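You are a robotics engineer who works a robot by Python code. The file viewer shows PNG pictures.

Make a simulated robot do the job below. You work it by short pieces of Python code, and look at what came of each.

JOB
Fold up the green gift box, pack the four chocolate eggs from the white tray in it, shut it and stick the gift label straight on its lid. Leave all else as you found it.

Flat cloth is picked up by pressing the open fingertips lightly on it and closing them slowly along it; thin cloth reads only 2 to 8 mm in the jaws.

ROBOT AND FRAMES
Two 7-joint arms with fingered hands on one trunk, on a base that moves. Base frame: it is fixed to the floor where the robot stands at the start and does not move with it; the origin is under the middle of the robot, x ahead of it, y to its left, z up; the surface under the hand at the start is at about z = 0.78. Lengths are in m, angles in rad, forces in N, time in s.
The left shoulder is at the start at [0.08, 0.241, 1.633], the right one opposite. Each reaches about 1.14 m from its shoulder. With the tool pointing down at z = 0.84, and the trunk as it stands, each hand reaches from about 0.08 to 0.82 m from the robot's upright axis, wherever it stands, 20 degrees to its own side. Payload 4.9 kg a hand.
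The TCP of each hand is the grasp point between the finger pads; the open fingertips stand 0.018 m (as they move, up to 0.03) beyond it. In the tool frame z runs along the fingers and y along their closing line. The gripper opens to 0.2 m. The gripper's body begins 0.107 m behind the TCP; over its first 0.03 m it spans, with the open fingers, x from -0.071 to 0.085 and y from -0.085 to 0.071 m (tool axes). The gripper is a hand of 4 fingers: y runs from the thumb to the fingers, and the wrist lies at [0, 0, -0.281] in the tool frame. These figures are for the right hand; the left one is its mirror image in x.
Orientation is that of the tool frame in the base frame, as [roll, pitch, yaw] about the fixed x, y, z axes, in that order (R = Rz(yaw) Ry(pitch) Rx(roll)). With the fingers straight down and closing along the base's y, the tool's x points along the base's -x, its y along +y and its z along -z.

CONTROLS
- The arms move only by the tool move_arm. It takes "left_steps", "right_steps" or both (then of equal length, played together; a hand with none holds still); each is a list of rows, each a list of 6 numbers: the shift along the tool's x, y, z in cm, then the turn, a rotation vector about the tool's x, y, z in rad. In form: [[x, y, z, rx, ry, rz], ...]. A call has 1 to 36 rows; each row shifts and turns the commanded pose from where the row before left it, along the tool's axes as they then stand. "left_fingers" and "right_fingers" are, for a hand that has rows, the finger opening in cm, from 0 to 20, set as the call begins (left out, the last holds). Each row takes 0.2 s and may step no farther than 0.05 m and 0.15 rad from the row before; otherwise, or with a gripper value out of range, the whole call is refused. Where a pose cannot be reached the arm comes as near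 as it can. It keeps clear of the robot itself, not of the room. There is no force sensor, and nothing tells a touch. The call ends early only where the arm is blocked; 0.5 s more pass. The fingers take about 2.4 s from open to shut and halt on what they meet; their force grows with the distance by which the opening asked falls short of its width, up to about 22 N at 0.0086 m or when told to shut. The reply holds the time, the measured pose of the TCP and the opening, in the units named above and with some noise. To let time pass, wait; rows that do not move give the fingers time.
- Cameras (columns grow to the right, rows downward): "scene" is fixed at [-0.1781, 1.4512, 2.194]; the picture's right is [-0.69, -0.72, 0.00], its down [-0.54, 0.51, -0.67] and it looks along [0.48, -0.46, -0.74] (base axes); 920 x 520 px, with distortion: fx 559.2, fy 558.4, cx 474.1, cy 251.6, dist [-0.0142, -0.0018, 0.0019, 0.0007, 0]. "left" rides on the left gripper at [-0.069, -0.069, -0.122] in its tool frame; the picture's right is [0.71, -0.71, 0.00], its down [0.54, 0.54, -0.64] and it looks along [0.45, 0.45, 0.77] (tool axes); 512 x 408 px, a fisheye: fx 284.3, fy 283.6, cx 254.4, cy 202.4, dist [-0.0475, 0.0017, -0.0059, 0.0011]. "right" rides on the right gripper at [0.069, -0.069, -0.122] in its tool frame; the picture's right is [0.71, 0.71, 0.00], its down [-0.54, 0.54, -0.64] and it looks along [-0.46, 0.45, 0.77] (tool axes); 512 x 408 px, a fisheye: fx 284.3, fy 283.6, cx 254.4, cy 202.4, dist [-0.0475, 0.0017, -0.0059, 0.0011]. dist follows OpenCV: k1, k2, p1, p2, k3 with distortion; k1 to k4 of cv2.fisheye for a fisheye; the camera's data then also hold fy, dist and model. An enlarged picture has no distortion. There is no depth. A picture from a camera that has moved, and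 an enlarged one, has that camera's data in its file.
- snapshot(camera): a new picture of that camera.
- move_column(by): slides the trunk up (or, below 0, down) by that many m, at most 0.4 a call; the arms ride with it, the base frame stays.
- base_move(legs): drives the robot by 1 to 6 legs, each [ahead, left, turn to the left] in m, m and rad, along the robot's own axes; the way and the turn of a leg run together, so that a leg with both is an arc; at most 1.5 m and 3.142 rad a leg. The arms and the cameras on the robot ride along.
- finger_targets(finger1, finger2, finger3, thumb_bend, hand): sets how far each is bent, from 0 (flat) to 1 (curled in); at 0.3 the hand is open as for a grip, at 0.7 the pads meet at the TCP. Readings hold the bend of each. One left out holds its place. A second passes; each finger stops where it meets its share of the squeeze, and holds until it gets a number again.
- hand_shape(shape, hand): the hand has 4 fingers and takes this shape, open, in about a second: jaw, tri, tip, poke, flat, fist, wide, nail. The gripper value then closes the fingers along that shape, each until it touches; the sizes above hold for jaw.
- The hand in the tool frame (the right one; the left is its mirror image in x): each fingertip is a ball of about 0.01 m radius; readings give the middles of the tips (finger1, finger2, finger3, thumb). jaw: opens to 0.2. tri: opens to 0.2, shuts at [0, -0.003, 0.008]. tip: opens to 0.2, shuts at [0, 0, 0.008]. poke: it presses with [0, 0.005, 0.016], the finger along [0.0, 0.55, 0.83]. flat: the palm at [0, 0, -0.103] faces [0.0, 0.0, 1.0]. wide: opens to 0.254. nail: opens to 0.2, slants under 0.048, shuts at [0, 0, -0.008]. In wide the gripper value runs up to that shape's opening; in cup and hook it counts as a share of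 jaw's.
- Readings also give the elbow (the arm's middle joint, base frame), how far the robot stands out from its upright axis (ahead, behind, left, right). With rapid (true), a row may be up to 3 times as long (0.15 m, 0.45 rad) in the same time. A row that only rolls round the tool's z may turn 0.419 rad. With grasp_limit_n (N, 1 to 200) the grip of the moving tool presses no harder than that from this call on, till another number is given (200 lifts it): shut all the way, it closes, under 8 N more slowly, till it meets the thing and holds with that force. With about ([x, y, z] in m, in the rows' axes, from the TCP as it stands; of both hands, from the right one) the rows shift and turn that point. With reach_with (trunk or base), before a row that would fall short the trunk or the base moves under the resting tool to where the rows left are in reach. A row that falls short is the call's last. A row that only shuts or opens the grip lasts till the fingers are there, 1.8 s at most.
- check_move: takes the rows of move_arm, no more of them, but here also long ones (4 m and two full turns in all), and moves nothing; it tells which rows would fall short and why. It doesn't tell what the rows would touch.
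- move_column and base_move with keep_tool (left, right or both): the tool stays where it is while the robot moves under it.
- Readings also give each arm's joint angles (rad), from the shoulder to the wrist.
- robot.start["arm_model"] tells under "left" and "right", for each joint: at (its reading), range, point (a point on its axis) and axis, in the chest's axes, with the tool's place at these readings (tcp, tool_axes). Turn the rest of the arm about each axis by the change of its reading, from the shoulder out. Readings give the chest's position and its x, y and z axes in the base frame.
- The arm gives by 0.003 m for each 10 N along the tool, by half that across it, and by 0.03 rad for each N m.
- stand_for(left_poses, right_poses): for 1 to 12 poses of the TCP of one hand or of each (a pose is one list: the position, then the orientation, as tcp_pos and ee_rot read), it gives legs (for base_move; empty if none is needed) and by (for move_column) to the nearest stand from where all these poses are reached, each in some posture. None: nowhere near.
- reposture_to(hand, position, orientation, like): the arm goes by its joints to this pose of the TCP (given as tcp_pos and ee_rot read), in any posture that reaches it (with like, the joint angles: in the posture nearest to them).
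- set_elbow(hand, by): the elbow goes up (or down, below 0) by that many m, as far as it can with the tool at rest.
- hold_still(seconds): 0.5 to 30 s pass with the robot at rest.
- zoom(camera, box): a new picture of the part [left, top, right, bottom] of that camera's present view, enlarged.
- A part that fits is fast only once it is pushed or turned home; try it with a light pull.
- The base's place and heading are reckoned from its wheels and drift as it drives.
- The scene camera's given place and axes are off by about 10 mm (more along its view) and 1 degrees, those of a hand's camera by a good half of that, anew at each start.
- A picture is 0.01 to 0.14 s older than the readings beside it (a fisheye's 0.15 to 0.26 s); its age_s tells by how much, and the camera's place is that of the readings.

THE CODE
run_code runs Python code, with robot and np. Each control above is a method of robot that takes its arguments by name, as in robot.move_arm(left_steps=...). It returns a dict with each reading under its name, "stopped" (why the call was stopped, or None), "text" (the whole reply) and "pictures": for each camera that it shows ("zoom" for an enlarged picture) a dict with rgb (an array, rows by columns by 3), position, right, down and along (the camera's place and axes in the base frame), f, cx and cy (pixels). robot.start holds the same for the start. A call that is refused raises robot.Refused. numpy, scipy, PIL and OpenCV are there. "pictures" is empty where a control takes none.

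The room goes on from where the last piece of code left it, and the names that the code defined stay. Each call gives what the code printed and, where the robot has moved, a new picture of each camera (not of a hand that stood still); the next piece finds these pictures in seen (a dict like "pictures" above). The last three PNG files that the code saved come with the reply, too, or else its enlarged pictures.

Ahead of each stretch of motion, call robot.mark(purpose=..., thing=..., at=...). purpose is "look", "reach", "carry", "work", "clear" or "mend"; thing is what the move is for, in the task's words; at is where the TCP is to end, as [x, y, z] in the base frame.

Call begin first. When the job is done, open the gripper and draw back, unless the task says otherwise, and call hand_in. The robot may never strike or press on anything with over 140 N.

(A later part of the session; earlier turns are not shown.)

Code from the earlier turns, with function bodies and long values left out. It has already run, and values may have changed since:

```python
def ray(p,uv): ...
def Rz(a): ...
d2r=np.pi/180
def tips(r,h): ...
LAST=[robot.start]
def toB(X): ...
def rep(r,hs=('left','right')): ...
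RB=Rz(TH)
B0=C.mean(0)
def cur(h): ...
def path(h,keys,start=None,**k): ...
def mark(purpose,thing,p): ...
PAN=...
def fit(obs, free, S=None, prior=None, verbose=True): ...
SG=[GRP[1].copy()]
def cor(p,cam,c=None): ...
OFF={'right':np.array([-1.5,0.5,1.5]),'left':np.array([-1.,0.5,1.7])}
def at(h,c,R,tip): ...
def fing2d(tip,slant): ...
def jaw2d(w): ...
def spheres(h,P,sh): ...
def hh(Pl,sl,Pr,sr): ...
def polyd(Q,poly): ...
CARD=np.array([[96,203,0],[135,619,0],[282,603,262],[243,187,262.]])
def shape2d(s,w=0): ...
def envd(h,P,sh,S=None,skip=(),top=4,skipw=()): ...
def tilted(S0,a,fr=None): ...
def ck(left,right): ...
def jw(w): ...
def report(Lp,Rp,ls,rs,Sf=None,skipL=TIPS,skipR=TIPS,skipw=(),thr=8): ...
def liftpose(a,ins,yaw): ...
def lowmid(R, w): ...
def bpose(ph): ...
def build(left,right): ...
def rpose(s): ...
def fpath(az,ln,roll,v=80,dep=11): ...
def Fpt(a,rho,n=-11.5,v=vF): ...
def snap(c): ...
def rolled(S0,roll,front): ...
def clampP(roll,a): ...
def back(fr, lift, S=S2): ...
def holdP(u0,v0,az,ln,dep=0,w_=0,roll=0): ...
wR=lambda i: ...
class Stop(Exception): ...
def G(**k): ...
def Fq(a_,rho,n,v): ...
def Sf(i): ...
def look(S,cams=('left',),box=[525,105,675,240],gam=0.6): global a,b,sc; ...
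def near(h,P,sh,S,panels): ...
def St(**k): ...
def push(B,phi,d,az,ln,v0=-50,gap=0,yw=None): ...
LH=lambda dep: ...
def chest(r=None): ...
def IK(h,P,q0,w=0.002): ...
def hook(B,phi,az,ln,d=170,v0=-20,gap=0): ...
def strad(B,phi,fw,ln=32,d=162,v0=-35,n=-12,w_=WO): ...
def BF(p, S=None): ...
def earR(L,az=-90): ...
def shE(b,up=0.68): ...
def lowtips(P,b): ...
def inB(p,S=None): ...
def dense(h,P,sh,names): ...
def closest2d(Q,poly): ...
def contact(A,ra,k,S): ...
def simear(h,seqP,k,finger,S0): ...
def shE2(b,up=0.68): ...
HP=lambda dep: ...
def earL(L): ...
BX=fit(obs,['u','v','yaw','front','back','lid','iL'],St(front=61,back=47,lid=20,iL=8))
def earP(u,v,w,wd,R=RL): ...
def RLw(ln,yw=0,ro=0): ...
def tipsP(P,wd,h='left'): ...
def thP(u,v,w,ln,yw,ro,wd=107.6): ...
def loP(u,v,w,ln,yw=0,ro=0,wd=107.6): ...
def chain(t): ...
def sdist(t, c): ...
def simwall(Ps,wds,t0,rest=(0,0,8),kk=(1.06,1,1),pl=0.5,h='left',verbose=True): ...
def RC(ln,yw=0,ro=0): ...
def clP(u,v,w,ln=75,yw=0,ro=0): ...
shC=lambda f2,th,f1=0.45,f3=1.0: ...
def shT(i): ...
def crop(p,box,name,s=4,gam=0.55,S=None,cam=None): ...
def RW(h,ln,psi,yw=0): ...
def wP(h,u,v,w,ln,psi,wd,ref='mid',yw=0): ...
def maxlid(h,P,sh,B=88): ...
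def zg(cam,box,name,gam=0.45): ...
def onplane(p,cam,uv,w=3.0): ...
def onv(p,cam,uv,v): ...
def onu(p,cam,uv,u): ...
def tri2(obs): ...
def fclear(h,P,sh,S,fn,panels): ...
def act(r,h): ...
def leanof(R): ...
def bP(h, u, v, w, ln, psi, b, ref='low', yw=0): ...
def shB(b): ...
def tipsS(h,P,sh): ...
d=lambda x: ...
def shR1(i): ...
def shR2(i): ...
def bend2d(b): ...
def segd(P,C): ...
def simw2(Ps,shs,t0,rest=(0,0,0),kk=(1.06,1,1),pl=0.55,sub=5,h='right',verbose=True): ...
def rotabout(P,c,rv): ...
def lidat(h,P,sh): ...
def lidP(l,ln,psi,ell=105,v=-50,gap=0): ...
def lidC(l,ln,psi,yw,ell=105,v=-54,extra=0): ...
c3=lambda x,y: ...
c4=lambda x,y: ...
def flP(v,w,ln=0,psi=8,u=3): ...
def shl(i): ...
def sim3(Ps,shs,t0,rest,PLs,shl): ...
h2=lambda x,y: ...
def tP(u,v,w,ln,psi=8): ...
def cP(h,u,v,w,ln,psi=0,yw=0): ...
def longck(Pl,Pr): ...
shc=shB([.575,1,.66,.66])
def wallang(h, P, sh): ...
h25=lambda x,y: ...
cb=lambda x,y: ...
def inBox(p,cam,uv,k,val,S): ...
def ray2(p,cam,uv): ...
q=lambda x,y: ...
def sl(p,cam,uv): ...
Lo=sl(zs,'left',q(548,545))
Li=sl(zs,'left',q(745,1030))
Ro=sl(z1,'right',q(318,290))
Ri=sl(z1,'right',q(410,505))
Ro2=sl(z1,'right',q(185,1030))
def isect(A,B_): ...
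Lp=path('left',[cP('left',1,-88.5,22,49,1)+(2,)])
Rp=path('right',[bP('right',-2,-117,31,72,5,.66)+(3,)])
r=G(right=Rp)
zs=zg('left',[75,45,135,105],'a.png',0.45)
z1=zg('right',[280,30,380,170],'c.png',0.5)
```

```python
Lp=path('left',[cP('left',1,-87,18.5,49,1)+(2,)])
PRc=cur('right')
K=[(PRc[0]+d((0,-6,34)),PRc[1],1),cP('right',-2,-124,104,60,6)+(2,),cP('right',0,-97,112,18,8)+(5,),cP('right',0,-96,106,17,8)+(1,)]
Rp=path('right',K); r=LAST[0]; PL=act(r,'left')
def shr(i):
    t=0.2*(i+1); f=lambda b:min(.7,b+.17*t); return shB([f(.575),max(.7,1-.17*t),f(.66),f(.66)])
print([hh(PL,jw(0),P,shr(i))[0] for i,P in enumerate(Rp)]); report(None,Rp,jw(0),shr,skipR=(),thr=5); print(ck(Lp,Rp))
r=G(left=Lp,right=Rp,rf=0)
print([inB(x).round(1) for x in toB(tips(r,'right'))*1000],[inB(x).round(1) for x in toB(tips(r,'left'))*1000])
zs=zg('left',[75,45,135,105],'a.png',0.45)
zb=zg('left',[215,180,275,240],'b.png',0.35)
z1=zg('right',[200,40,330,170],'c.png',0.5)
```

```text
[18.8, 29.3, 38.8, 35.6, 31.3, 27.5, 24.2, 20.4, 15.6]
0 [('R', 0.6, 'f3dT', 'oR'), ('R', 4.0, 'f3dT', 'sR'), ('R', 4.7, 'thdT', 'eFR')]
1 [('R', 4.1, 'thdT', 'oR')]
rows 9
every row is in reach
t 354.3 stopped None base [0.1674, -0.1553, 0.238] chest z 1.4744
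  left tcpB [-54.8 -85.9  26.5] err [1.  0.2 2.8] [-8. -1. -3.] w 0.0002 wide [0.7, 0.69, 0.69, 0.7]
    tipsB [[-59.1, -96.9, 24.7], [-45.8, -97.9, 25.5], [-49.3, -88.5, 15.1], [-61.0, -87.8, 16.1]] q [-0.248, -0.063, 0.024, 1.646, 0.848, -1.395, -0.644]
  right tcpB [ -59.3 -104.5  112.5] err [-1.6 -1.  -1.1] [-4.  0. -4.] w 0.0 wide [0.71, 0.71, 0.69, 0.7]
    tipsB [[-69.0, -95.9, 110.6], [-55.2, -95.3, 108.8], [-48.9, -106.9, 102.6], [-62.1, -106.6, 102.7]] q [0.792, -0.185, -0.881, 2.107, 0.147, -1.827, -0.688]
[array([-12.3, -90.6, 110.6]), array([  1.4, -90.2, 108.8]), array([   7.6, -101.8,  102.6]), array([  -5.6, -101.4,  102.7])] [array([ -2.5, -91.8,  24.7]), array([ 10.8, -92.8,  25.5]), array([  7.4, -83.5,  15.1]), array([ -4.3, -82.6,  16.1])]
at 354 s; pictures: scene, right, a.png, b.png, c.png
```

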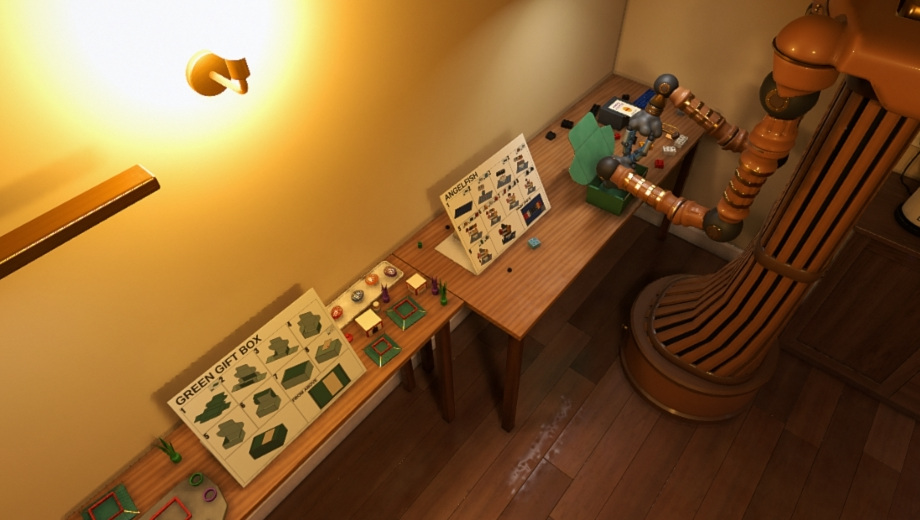

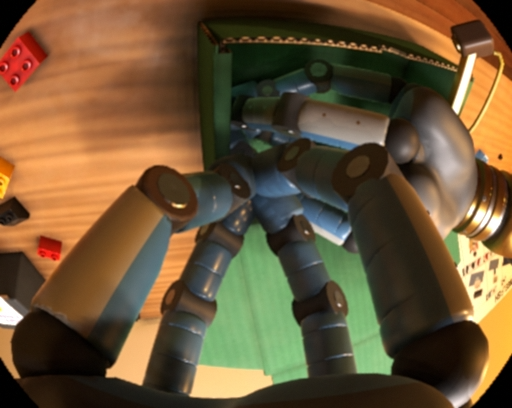

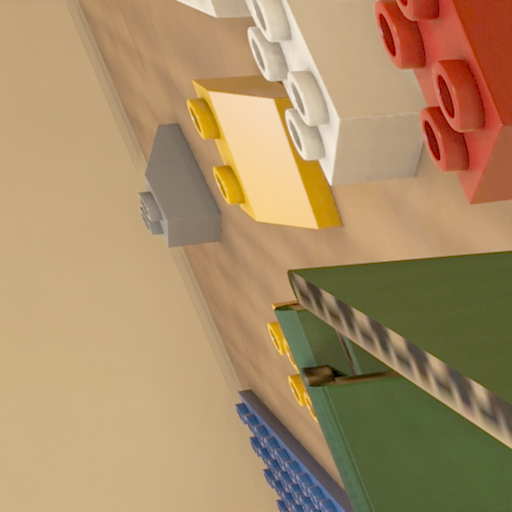

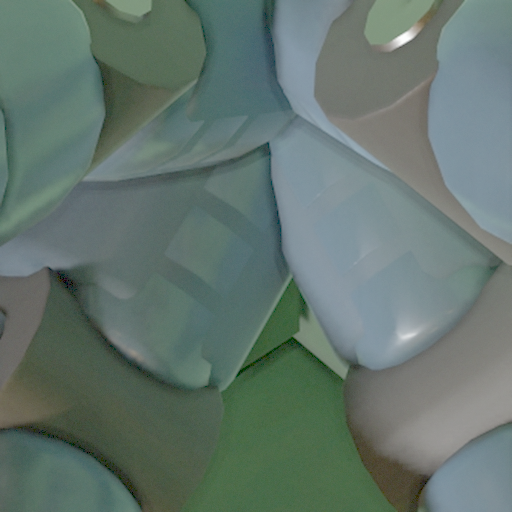

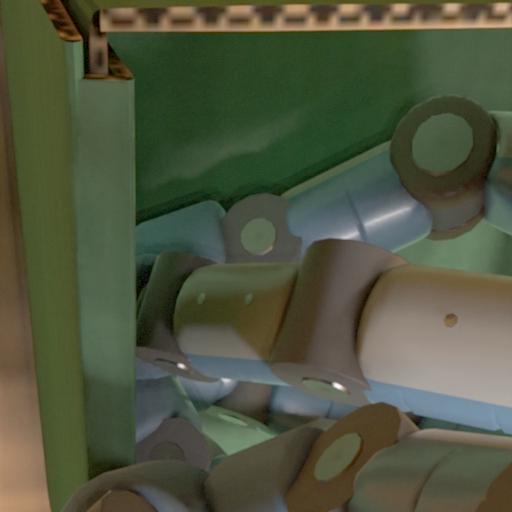

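```python
for uv in ((134,80),(134,400),(78,80),(86,400)): print(uv,onplane(z1,'right',uv,82.5).round(1))
z2=zg('right',[190,10,250,70],'a.png',0.5)
print(sl(zs,'left',(275,308))[:2],sl(zs,'left',(345,505))[:2])
```

```text
(134, 80) [ -70.2 -103.4   82.5]
(134, 400) [ -21.9 -104.5   82.5]
(78, 80) [ -70.5 -110.7   82.5]
(86, 400) [ -23.  -112.6   82.5]
(array([ 14.2, 102.4]), np.float64(-9.57)) (array([ 14.2, 102.4]), np.float64(-9.24))
at 354 s; pictures: a.png
```

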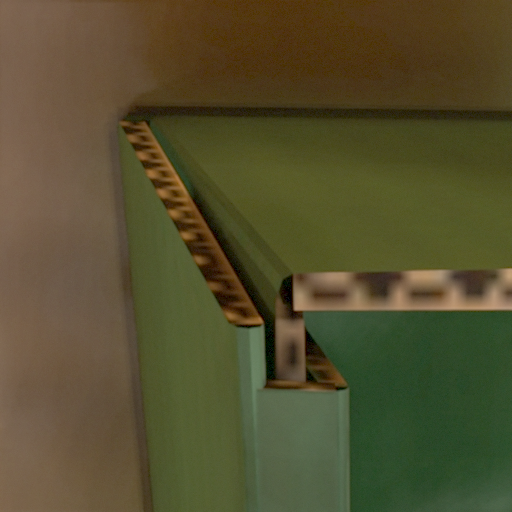

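```python
import inspect
look(BX,('left','right'),box=[530,95,680,230])
rep(LAST[0])
```

```text
t 354.3 stopped None base [0.1674, -0.1553, 0.238] chest z 1.4744
  left tcpB [-54.8 -85.9  26.5] err [1.  0.2 2.8] [-8. -1. -3.] w 0.0002 wide [0.7, 0.69, 0.69, 0.7]
    tipsB [[-59.1, -96.9, 24.7], [-45.8, -97.9, 25.5], [-49.3, -88.5, 15.1], [-61.0, -87.8, 16.1]] q [-0.248, -0.063, 0.024, 1.646, 0.848, -1.395, -0.644]
  right tcpB [ -59.3 -104.5  112.5] err [-1.6 -1.  -1.1] [-4.  0. -4.] w 0.0 wide [0.71, 0.71, 0.69, 0.7]
    tipsB [[-69.0, -95.9, 110.6], [-55.2, -95.3, 108.8], [-48.9, -106.9, 102.6], [-62.1, -106.6, 102.7]] q [0.792, -0.185, -0.881, 2.107, 0.147, -1.827, -0.688]
at 354 s; pictures: o1.png, o3.png, o2.png
```

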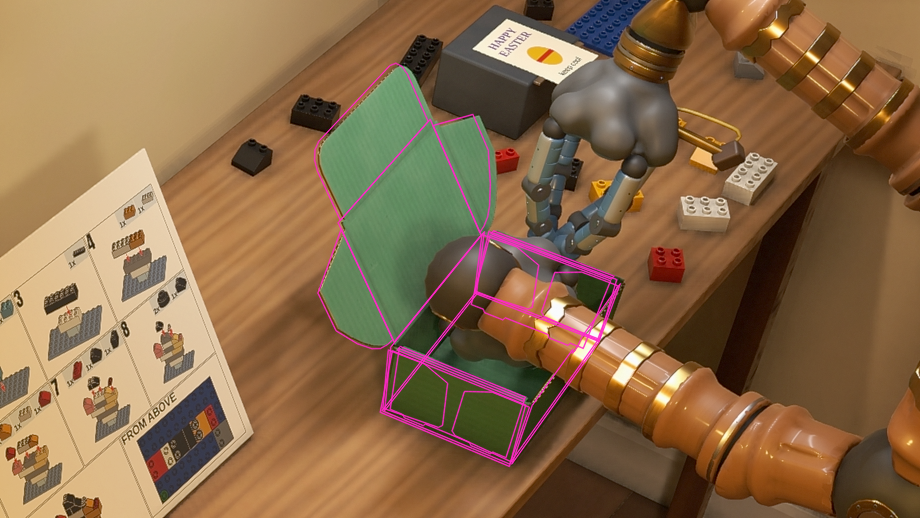

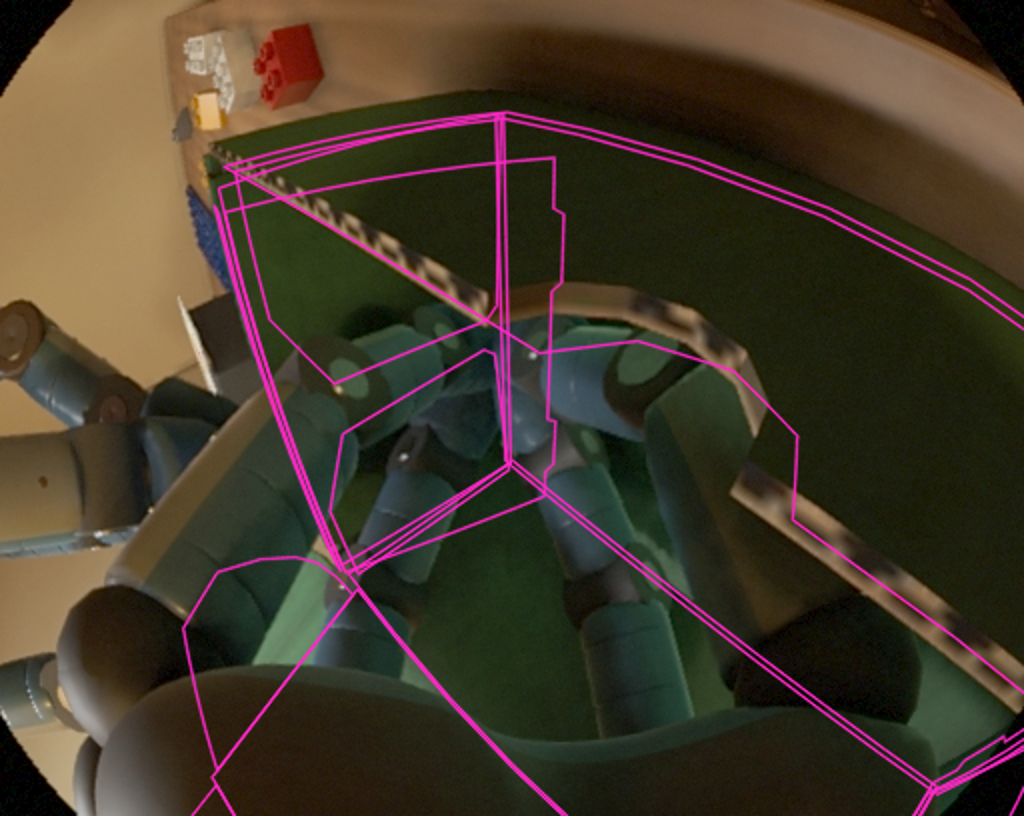

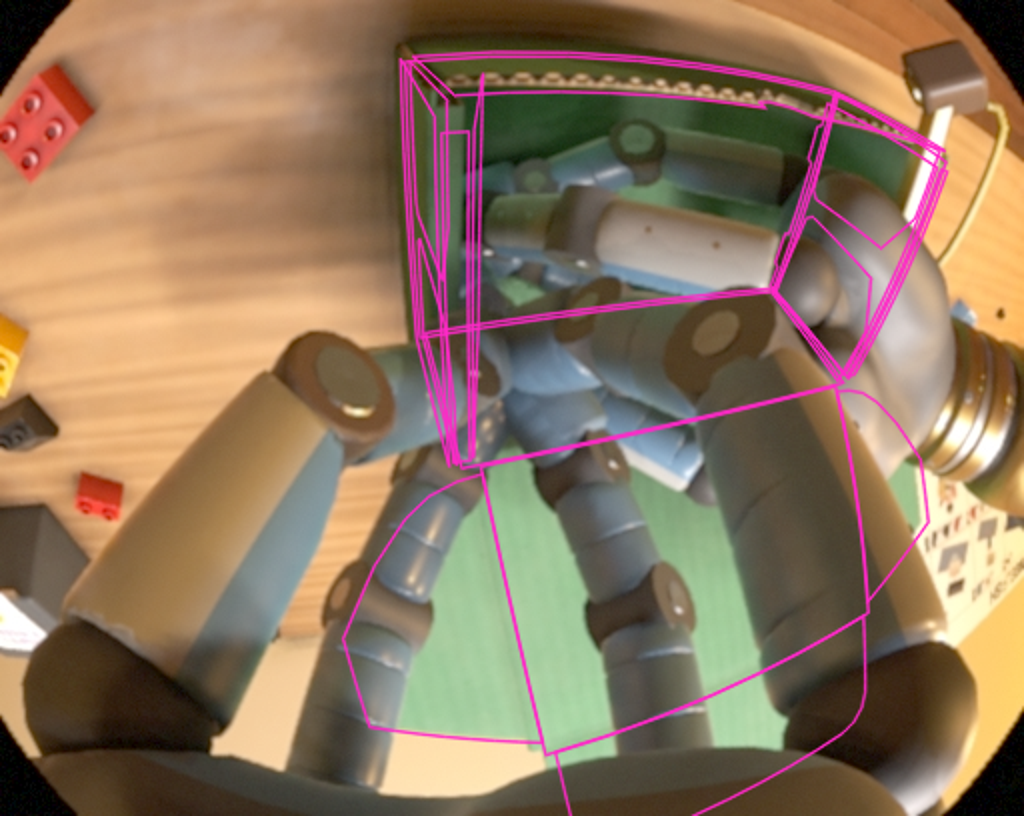

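```python
shC=shB([.7]*4)
PL=act(LAST[0],'left')
for ln in (17,22,27):
    for w in (106,95,88):
        P=cP('right',0,-100,w,ln,8)
        print(ln,w,hh(PL,shC,P,shC),tipsS('right',P,shC).tolist())
print(ck(None,path('right',[cP('right',0,-100,97,17,8)+(2,),cP('right',0,-100,84,17,8)+(3,)])))
z=zg('left',[75,45,135,105],'z1.png'); z=zg('right',[190,10,250,70],'z2.png'); z=zg('left',[215,180,275,240],'z3.png',0.35)
```

```text
17 106 (18.4, 'f1p', 'f1d') [[-7.0, -93.0, 107.0], [7.0, -93.0, 109.0], [7.0, -107.0, 105.0], [-7.0, -107.0, 103.0]]
17 95 (11.4, 'f1p', 'f1d') [[-7.0, -93.0, 96.0], [7.0, -93.0, 98.0], [7.0, -107.0, 94.0], [-7.0, -107.0, 92.0]]
17 88 (6.5, 'f1p', 'f1d') [[-7.0, -93.0, 89.0], [7.0, -93.0, 91.0], [7.0, -107.0, 87.0], [-7.0, -107.0, 85.0]]
22 106 (19.5, 'f1p', 'f1d') [[-7.0, -93.0, 108.0], [7.0, -93.0, 110.0], [7.0, -107.0, 104.0], [-7.0, -107.0, 102.0]]
22 95 (12.4, 'f1p', 'f1d') [[-7.0, -93.0, 97.0], [7.0, -93.0, 99.0], [7.0, -107.0, 93.0], [-7.0, -107.0, 91.0]]
22 88 (8.2, 'f1p', 'f1d') [[-7.0, -93.0, 90.0], [7.0, -93.0, 92.0], [7.0, -107.0, 86.0], [-7.0, -107.0, 84.0]]
27 106 (20.5, 'f1p', 'f1d') [[-7.0, -94.0, 108.0], [7.0, -94.0, 110.0], [7.0, -106.0, 104.0], [-7.0, -106.0, 102.0]]
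27 95 (13.4, 'f1p', 'f1d') [[-7.0, -94.0, 97.0], [7.0, -94.0, 99.0], [7.0, -106.0, 93.0], [-7.0, -106.0, 91.0]]
27 88 (9.8, 'f1p', 'f1d') [[-7.0, -94.0, 90.0], [7.0, -94.0, 92.0], [7.0, -106.0, 86.0], [-7.0, -106.0, 84.0]]
every row is in reach
at 354 s; pictures: scene, z1.png, z2.png, z3.png
```

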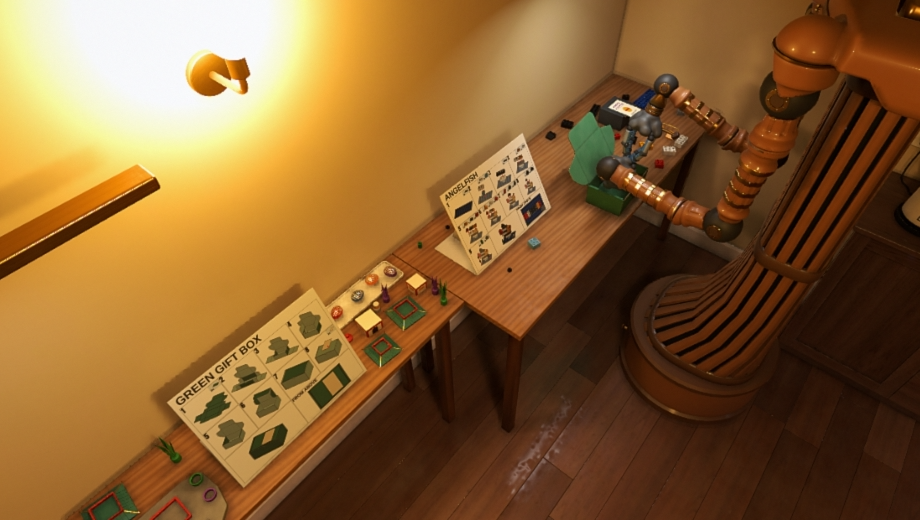

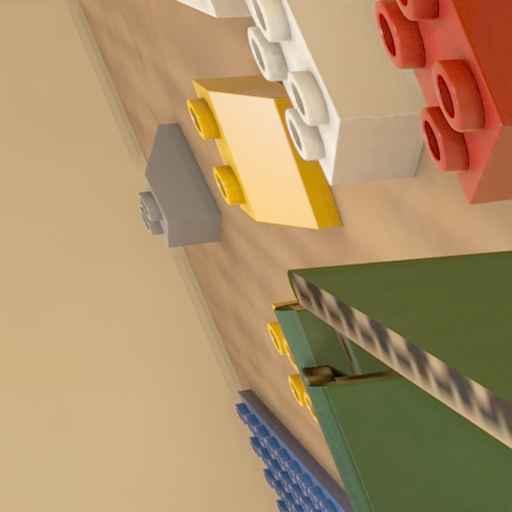

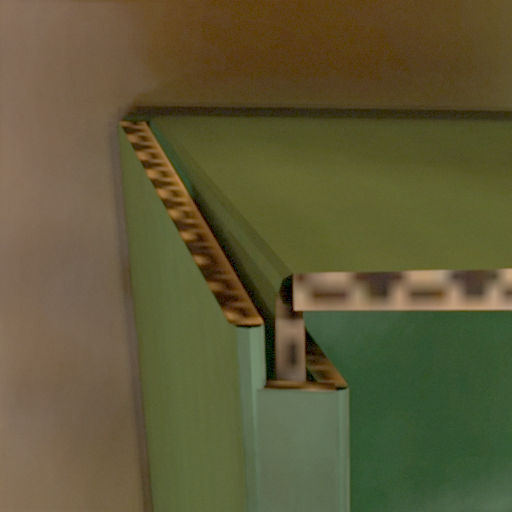

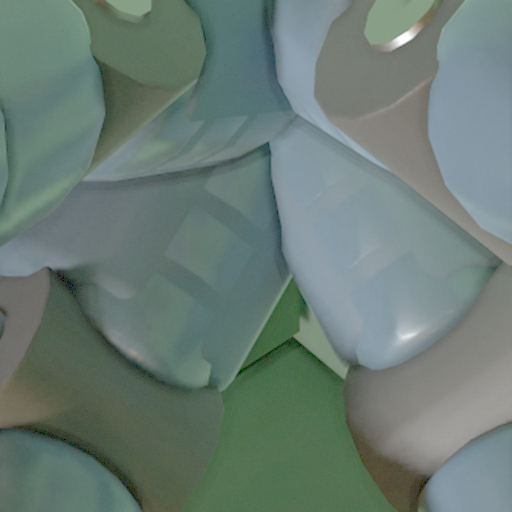

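```python
P1=cP('right',0,-100,98,17,8); P2=cP('right',0,-100,83,17,8)
mark('work','press right inner wall down so its tabs click',P2[0])
r=G(right=path('right',[P1+(1,),P2+(3,)]))
print(inB(toB(tips(r,'right'))*1000).round(1))
z=zg('left',[75,45,135,105],'z1.png'); z=zg('right',[190,10,250,70],'z2.png'); z=zg('left',[215,180,275,240],'z3.png',0.35)
```

```text
t 355.4 stopped None base [0.1674, -0.1552, 0.238] chest z 1.4737
  right tcpB [ -59.4 -108.3  101.1] err [-1.9 -0.8 10.5] [ -0. -10.  -1.] w 0.0 wide [0.71, 0.7, 0.7, 0.7]
    tipsB [[-68.3, -98.4, 100.2], [-55.3, -97.6, 96.5], [-48.3, -108.9, 93.6], [-61.4, -108.1, 93.1]] q [0.789, -0.202, -0.852, 2.087, 0.143, -1.791, -0.726]
[[ -11.7  -93.2  100.2]
 [   1.3  -92.5   96.5]
 [   8.2 -103.8   93.6]
 [  -4.9 -102.9   93.1]]
at 355 s; pictures: scene, right, z1.png, z2.png, z3.png
```

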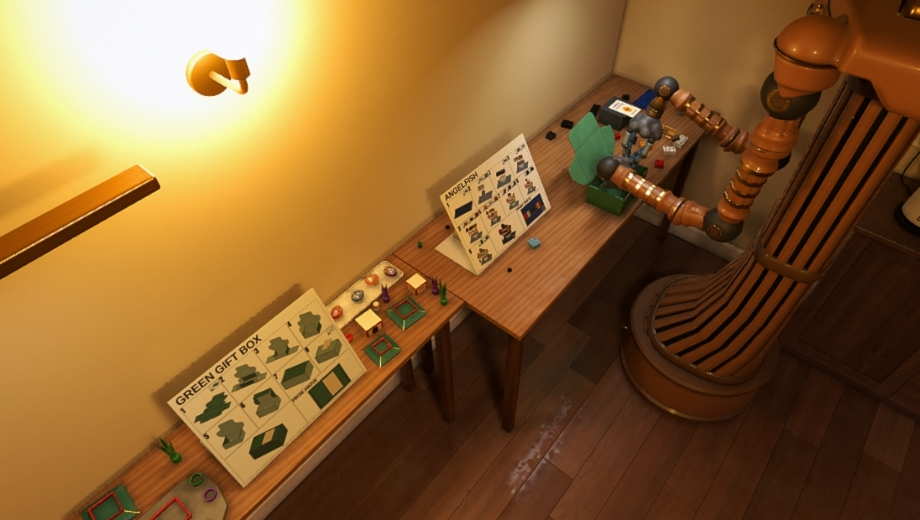

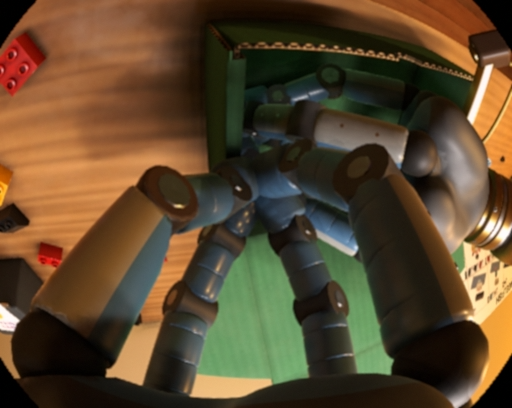

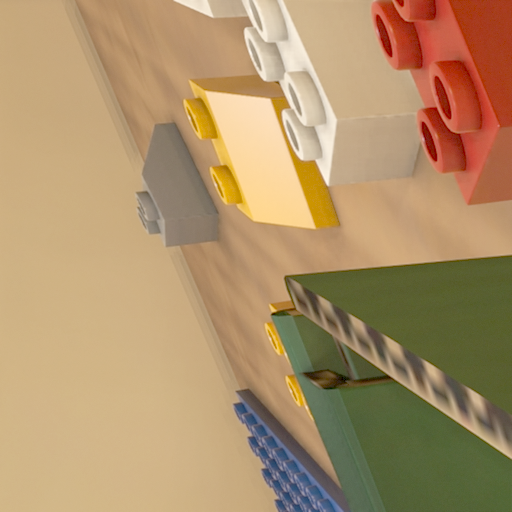

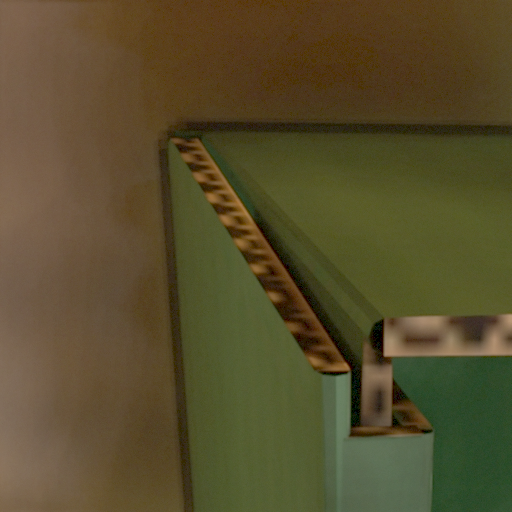

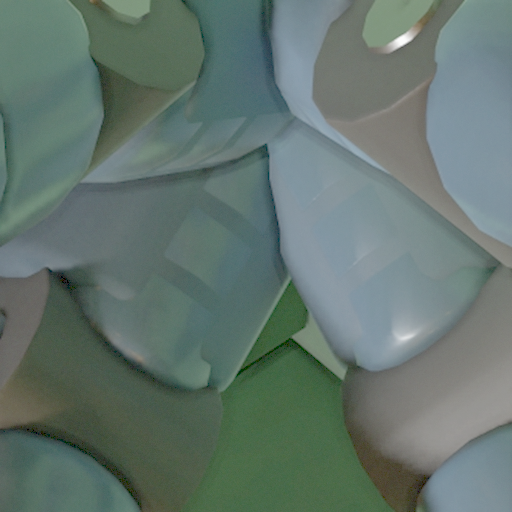

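```python
P3=cP('right',0,-101.5,75.5,17,8)
r=G(right=path('right',[P3+(3,)]))
print(inB(toB(tips(r,'right'))*1000).round(1))
z=zg('left',[75,45,135,105],'z1.png'); z=zg('right',[190,10,250,70],'z2.png'); z=zg('left',[215,180,275,240],'z3.png',0.35)
```

```text
t 356.3 stopped None base [0.1673, -0.1552, 0.238] chest z 1.4739
  right tcpB [ -60.1 -109.9   98.6] err [-2.6 -0.9 15.5] [  4. -16.  -2.] w 0.0009 wide [0.71, 0.7, 0.7, 0.7]
    tipsB [[-68.7, -100.1, 96.6], [-55.0, -97.8, 94.8], [-47.7, -109.5, 91.1], [-61.1, -110.0, 91.5]] q [0.787, -0.208, -0.843, 2.086, 0.143, -1.784, -0.738]
[[ -12.1  -94.8   96.6]
 [   1.6  -92.7   94.8]
 [   8.8 -104.5   91.1]
 [  -4.6 -104.8   91.5]]
at 356 s; pictures: scene, z1.png, z2.png, z3.png
```

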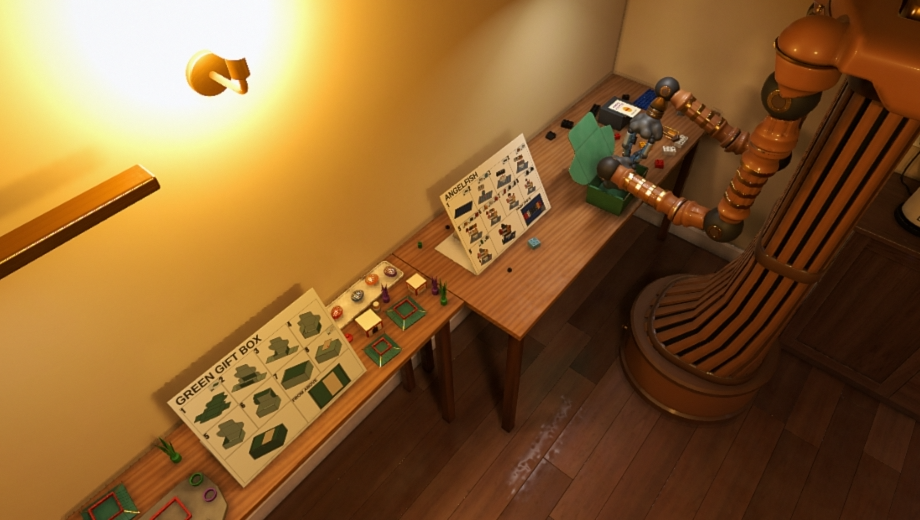

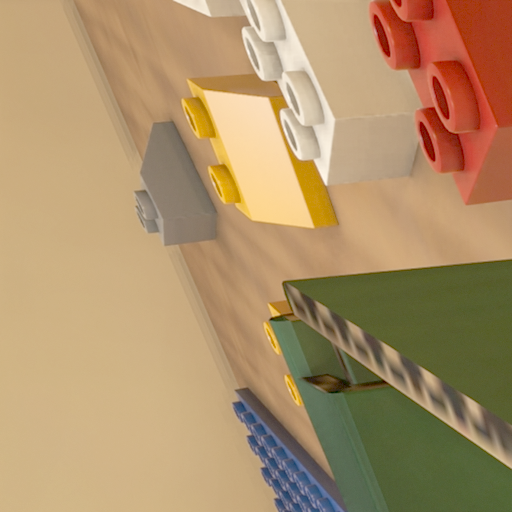

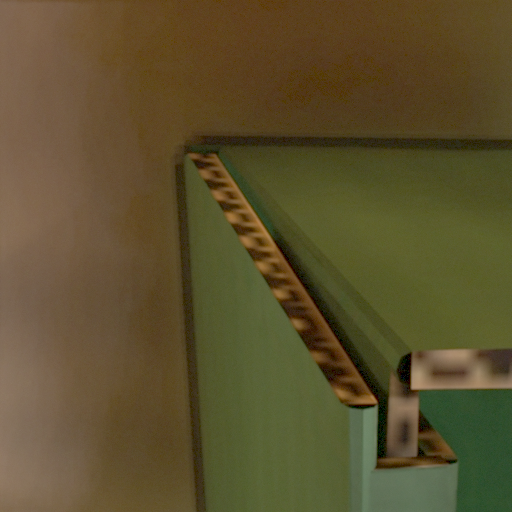

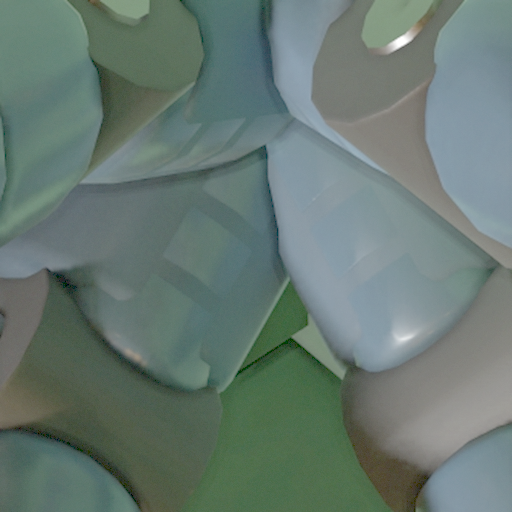

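```python
print({k:(v[0],v[1],v[2],np.array(v[3]).round(1).tolist()) for k,v in PAN.items()})
z=zg('left',[95,72,135,112],'z1.png',0.4)
```

```text
{'base': (None, None, None, [[-66.5, -108.0], [-66.5, 108.0], [66.5, 108.0], [66.5, -108.0]]), 'front': ('base', (-66.5, 0), (0, 1), [[-66.5, -105.0], [-66.5, 105.0], [-143.5, 105.0], [-143.5, 11.0], [-136.0, 7.5], [-133.0, 0.0], [-136.0, -7.5], [-143.5, -11.0], [-143.5, -105.0]]), 'back': ('base', (66.5, 0), (0, -1), [[66.5, -105.0], [66.5, 105.0], [144.5, 105.0], [144.5, -105.0]]), 'lid': ('back', (144.5, 0), (0, -1), [[144.5, -97.5], [144.5, 97.5], [276.0, 97.5], [276.0, -97.5]]), 'tuck': ('lid', (276, 0), (0, -1), [[276, -93], [276, 93], [328, 93], [338, 90], [345, 83], [348, 73], [348, -73], [345, -83], [338, -90], [328, -93]]), 'eFL': ('front', (0, 105), (1, 0), [[-70.0, 105.0], [-70.0, 163.0], [-74.0, 167.0], [-126.0, 167.0], [-139.5, 142.0], [-141.5, 105.0]]), 'eBL': ('back', (0, 105), (1, 0), [[70.0, 105.0], [70.0, 163.0], [74.0, 167.0], [126.0, 167.0], [139.5, 142.0], [141.5, 105.0]]), 'dL': ('lid', (0, 97.5), (1, 0), [[147.5, 97.5], [148.5, 108.0], [152.0, 120.0], [159.0, 131.0], [175.0, 147.0], [202.0, 166.5], [243.0, 166.5], [269.0, 97.5]]), 'oL': ('base', (0, 108), (1, 0), [[-67.5, 108.0], [-67.5, 186.5], [67.5, 186.5], [67.5, 108.0]]), 'sL': ('oL', (0, 186.5), (1, 0), [[-63.5, 186.5], [-63.5, 193.0], [63.5, 193.0], [63.5, 186.5]]), 'iL': ('sL', (0, 193), (1, 0), [[-63.5, 193.0], [-60.5, 269.0], [-47.0, 269.0], [-45.0, 272.0], [-25.0, 272.0], [-23.0, 269.0], [23.0, 269.0], [25.0, 272.0], [45.0, 272.0], [47.0, 269.0], [60.5, 269.0], [63.5, 193.0]]), 'eFR': ('front', (0, -105), (-1, 0), [[-70.0, -105.0], [-70.0, -163.0], [-74.0, -167.0], [-126.0, -167.0], [-139.5, -142.0], [-141.5, -105.0]]), 'eBR': ('back', (0,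 -105), (-1, 0), [[70.0, -105.0], [70.0, -163.0], [74.0, -167.0], [126.0, -167.0], [139.5, -142.0], [141.5, -105.0]]), 'dR': ('lid', (0, -97.5), (-1, 0), [[147.5, -97.5], [148.5, -108.0], [152.0, -120.0], [159.0, -131.0], [175.0, -147.0], [202.0, -166.5], [243.0, -166.5], [269.0, -97.5]]), 'oR': ('base', (0, -108), (-1, 0), [[-67.5, -108.0], [-67.5, -186.5], [67.5, -186.5], [67.5, -108.0]]), 'sR': ('oR', (0, -186.5), (-1, 0), [[-63.5, -186.5], [-63.5, -193.0], [63.5, -193.0], [63.5, -186.5]]), 'iR': ('sR', (0, -193), (-1, 0), [[-63.5, -193.0], [-60.5, -269.0], [-47.0, -269.0], [-45.0, -272.0], [-25.0, -272.0], [-23.0, -269.0], [23.0, -269.0], [25.0, -272.0], [45.0, -272.0], [47.0, -269.0], [60.5, -269.0], [63.5, -193.0]])}
at 356 s; pictures: z1.png
```

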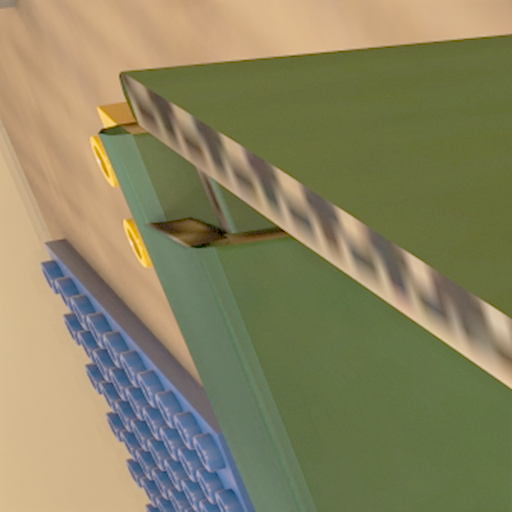

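```python
for uv in [(152,225),(195,246),(225,238)]:
    o,d_=ray2(z,'left',uv)
    out=[]
    for uu in (-63,-66):
        s=(uu-o[0])/d_[0]; out.append((o+d_*s).round(1))
    print(o.round(1),d_.round(3),out, np.degrees(np.arctan2(d_[2],abs(d_[1]))).round(2))
z2=zg('right',[195,25,255,85],'z2.png',0.4)
z3=zg('right',[225,60,305,140],'z3.png',0.3)
```

```text
[-97.2  15.1 101.7] [ 0.214 -0.963 -0.163] [array([ -63. , -138.9,   75.6]), array([ -66. , -125.4,   77.9])] -9.62
[-97.2  15.1 101.7] [ 0.223 -0.959 -0.175] [array([ -63. , -131.7,   74.9]), array([ -66. , -118.9,   77.3])] -10.33
[-97.2  15.1 101.7] [ 0.222 -0.957 -0.186] [array([ -63. , -132.3,   73. ]), array([ -66. , -119.3,   75.5])] -11.02
at 356 s; pictures: z2.png, z3.png
```

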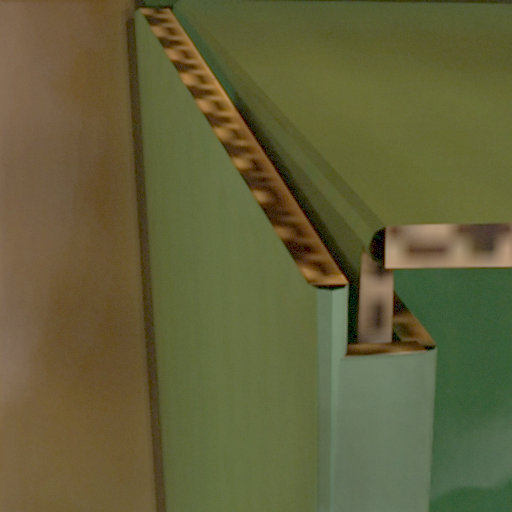

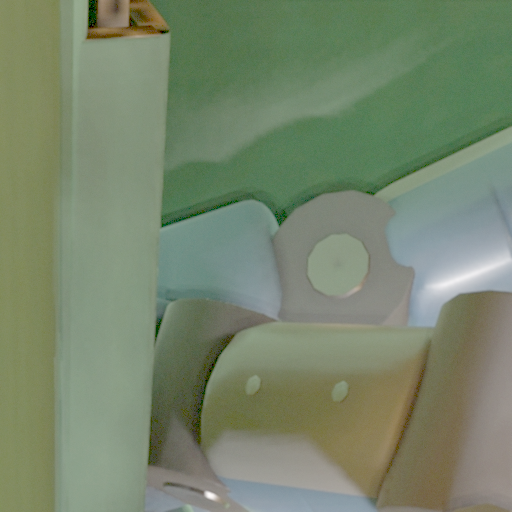

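```python
P4=cP('right',0,-108,125,17,8)
mark('clear','right wall of the gift box',P4[0])
r=G(right=path('right',[cP('right',0,-101,98,17,8)+(2,),P4+(1,)]))
z=zg('left',[95,72,135,112],'z1.png',0.4)
z2=zg('right',[170,0,290,120],'z2.png',0.4)
```

```text
t 357.4 stopped None base [0.1674, -0.1553, 0.238] chest z 1.4725
  right tcpB [ -57.4 -115.4  131.7] err [ 0.1  0.1 -0.9] [-4. -3. -5.] w 0.0 wide [0.71, 0.7, 0.7, 0.7]
    tipsB [[-67.4, -107.2, 129.1], [-53.3, -104.2, 128.4], [-45.8, -115.0, 123.4], [-60.1, -117.0, 124.0]] q [0.81, -0.164, -0.887, 2.147, 0.168, -1.88, -0.682]
at 357 s; pictures: scene, right, z1.png, z2.png
```

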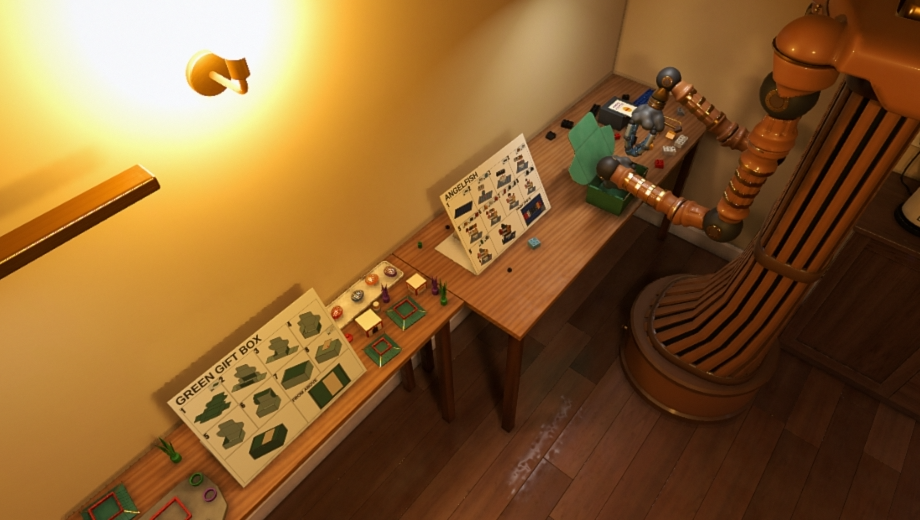

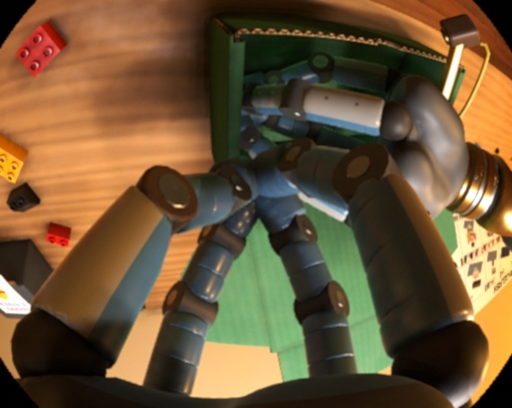

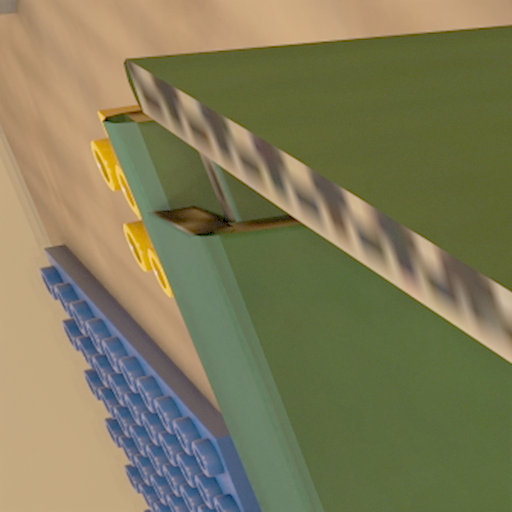

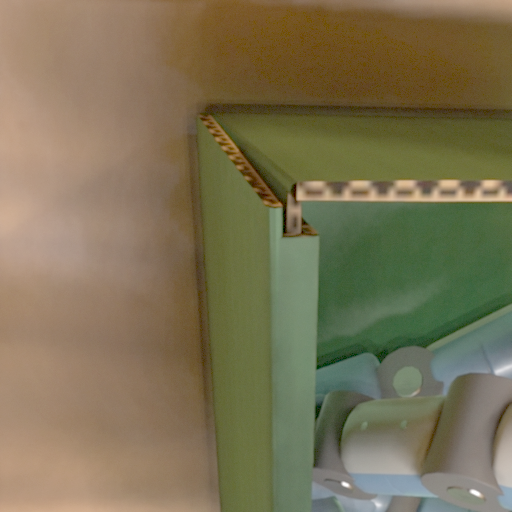

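```python
r=LAST[0]
print({k:v for k,v in r.items() if k not in ('text','pictures')})
print(SG)
ze=zg('scene',[320,240,460,370],'z1.png',0.7)
zc=zg('scene',[160,280,380,500],'z2.png',0.8)
```

```text
{'stopped': None, 't': 357.4, 'left_tcp_pos': [0.6689, -0.1005, 0.8053], 'left_ee_rot': [2.44, 0.55, 0.809], 'left_grip_width': 0.0002, 'left_shape': 'wide', 'left_bend': [0.7, 0.68, 0.69, 0.7], 'left_fingertips': [[-0.0069, 0.0021, 0.009], [0.0022, 0.0105, 0.01], [0.0093, 0.0, 0.0099], [0.0001, -0.0092, 0.0081]], 'left_joint angles': [-0.248, -0.063, 0.024, 1.648, 0.845, -1.396, -0.642], 'left_elbow': [0.2019, 0.0997, 1.0234], 'right_tcp_pos': [0.6732, -0.1298, 0.9107], 'right_ee_rot': [2.833, -0.102, 2.628], 'right_grip_width': 0.0, 'right_shape': 'wide', 'right_bend': [0.71, 0.7, 0.7, 0.7], 'right_fingertips': [[0.0126, -0.0019, 0.0035], [0.0042, 0.0093, 0.0069], [-0.009, 0.0055, 0.0095], [0.0001, -0.0052, 0.0065]], 'right_joint angles': [0.81, -0.164, -0.887, 2.147, 0.168, -1.88, -0.682], 'right_elbow': [0.2752, -0.3143, 1.0293], "right joints allow a turn about the tool's z of": [4.712, -2.269], 'trunk travel left (down, up)': [-0.492, 0.348], 'robot x, y, heading': [0.1674, -0.1553, 0.238], 'stands out': [0.573, 0.3, 0.336, 0.351], 'chest position': [0.1695, -0.1531, 1.4725], 'chest axes': [[0.9725, 0.233, -0.0016], [-0.233, 0.9725, -0.0002], [0.0015, 0.0006, 1.0]]}
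[array([ 0.00295538, -0.00276309,  0.00077944])]
at 357 s; pictures: z1.png, z2.png
```

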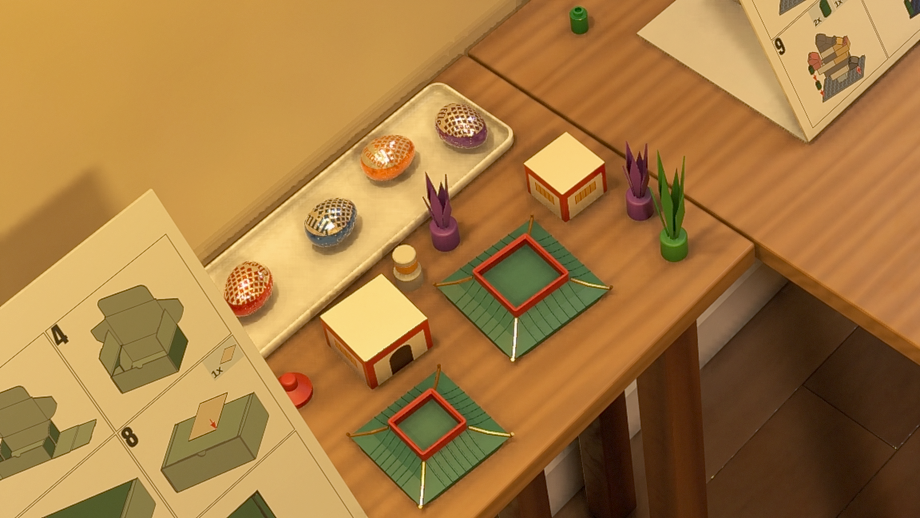

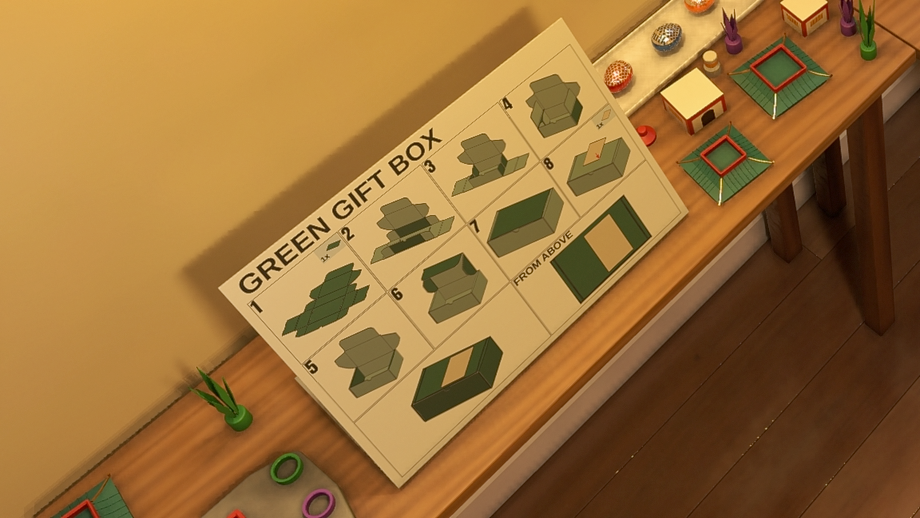

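```python
def onz(p,cam,uv,z):
    pc=cor(p,cam); o=np.array(pc['position']); dd=ray(pc,uv)[0]; return o+dd*(z-o[2])/dd[2]
def hgt(p,cam,uvb,uvt,zb=0.779):
    b_=onz(p,cam,uvb,zb); pc=cor(p,cam); o=np.array(pc['position']); dd=ray(pc,uvt)[0]
    s=((b_[:2]-o[:2])@dd[:2])/(dd[:2]@dd[:2]); return b_.round(3),(o+dd*s).round(3)
for nm,uv in dict(purple=(461,126),orange=(387,157),blue=(330,221),red=(248,288)).items(): print(nm,onz(ze,'scene',uv,0.802).round(4))
for nm,uv in dict(trayBR=(438,82),trayFR=(516,135),trayF2=(268,356),trayB2=(208,264),tabBR=(467,54),tabFR=(756,245),tabF2=(475,516),wall2=(205,258),wall1=(525,0)).items(): print(nm,onz(ze,'scene',uv,0.787 if 'tray' in nm else 0.779).round(3))
print('plant1',hgt(ze,'scene',(445,243),(437,173)))
print('plant2',hgt(ze,'scene',(639,212),(637,142)))
print('plant3',hgt(ze,'scene',(673,252),(670,152)))
print('lantern',hgt(ze,'scene',(408,280),(404,254)))
print('house big',hgt(ze,'scene',(373,388),(367,361)),[onz(ze,'scene',uv,0.815).round(3) for uv in [(320,316),(381,274),(428,318)]])
print('house small',hgt(ze,'scene',(565,221),(563,193)),[onz(ze,'scene',uv,0.815).round(3) for uv in [(524,163),(567,132),(607,162)]])
print('card bottom',onz(zc,'scene',(688,213),0.779).round(3),onz(zc,'scene',(398,487),0.779).round(3))
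print('angelfish',[ (B0+RB@(c/1000)).round(3) for c in CARD])
print(OFF)
print(robot.start['arm_model']['left'])
```

```text
purple [0.8838 0.8386 0.802 ]
orange [0.8976 0.9021 0.802 ]
blue [0.8745 0.973  0.802 ]
red [0.8629 1.0563 0.802 ]
trayBR [0.947 0.818 0.787]
trayFR [0.857 0.805 0.787]
trayF2 [0.81  1.076 0.787]
trayB2 [0.915 1.063 0.787]
tabBR [0.963 0.777 0.779]
tabFR [0.644 0.73  0.779]
tabF2 [0.599 1.041 0.779]
wall2 [0.928 1.059 0.779]
wall1 [0.979 0.702 0.779]
plant1 (array([0.812, 0.911, 0.779]), array([0.81 , 0.907, 0.866]))
plant2 (array([0.732, 0.778, 0.779]), array([0.731, 0.775, 0.866]))
plant3 (array([0.683, 0.783, 0.779]), array([0.682, 0.781, 0.902]))
lantern (array([0.802, 0.954, 0.779]), array([0.802, 0.953, 0.812]))
house big (array([0.738, 1.032, 0.779]), array([0.738, 1.031, 0.814])) [array([0.795, 1.034, 0.815]), array([0.796, 0.978, 0.815]), array([0.739, 0.975, 0.815])]
house small (array([0.765, 0.827, 0.779]), array([0.765, 0.826, 0.815])) [array([0.809, 0.83 , 0.815]), array([0.811, 0.785, 0.815]), array([0.765, 0.781, 0.815])]
card bottom [0.648 1.1   0.779] [0.584 1.514 0.779]
angelfish [array([0.75 , 0.215, 0.779]), array([0.694, 0.629, 0.779]), array([0.84 , 0.647, 1.041]), array([0.897, 0.233, 1.041])]
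{'right': array([0., 0., 0.]), 'left': array([0., 0., 0.])}
{'at': [-0.23265, 0.37176, 0.1138, 1.62839, -0.04538, -1.99456, 1.67866], 'range': [[-1.8675, 1.8675], [-1.15192, 2.16421], [-2.56563, 2.56563], [0.03491, 2.56563], [-2.86234, 2.86234], [-2.00713, 2.00713], [-3.00197, 3.00197]], 'point': [[0.0732, 0.243, 0.1105], [0.0737, 0.2429, 0.0002], [0.1216, 0.2315, -0.1246], [0.2717, 0.2007, -0.4008], [0.408, 0.184, -0.3832], [0.6616, 0.1566, -0.266], [0.662, 0.1565, -0.336]], 'axis': [[-0.0039, 0.0012, 1.0], [-0.2306, -0.973, 0.0003], [-0.357, 0.0849, 0.9302], [-0.1264, -0.9911, 0.0419], [-0.9034, 0.0976, -0.4175], [-0.1077, -0.9942, 0.0007], [-0.0068, 0.0014, 1.0]], 'slides': [False, False, False, False, False, False, False], 'tcp': [0.6635, 0.1562, -0.5467], 'tool_axes': [[-1.0, 0.0001, -0.0068], [0.0001, 1.0, -0.0014], [0.0068, -0.0014, -1.0]]}
at 357 s; pictures: none, as the robot has not moved
```

```python
BX.update(oR=90,sR=92,iR=88)
sc=zg('scene',[555,100,665,220],'z1.png',0.7)
za=zg('right',[150,200,450,400],'z2.png',0.6)
zb=zg('right',[190,0,470,140],'z3.png',0.5)
print(sc['rgb'].shape,za['rgb'].shape,zb['rgb'].shape)
```

```text
(518, 920, 3) (512, 512, 3) (512, 512, 3)
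at 357 s; pictures: z1.png, z2.png, z3.png
```

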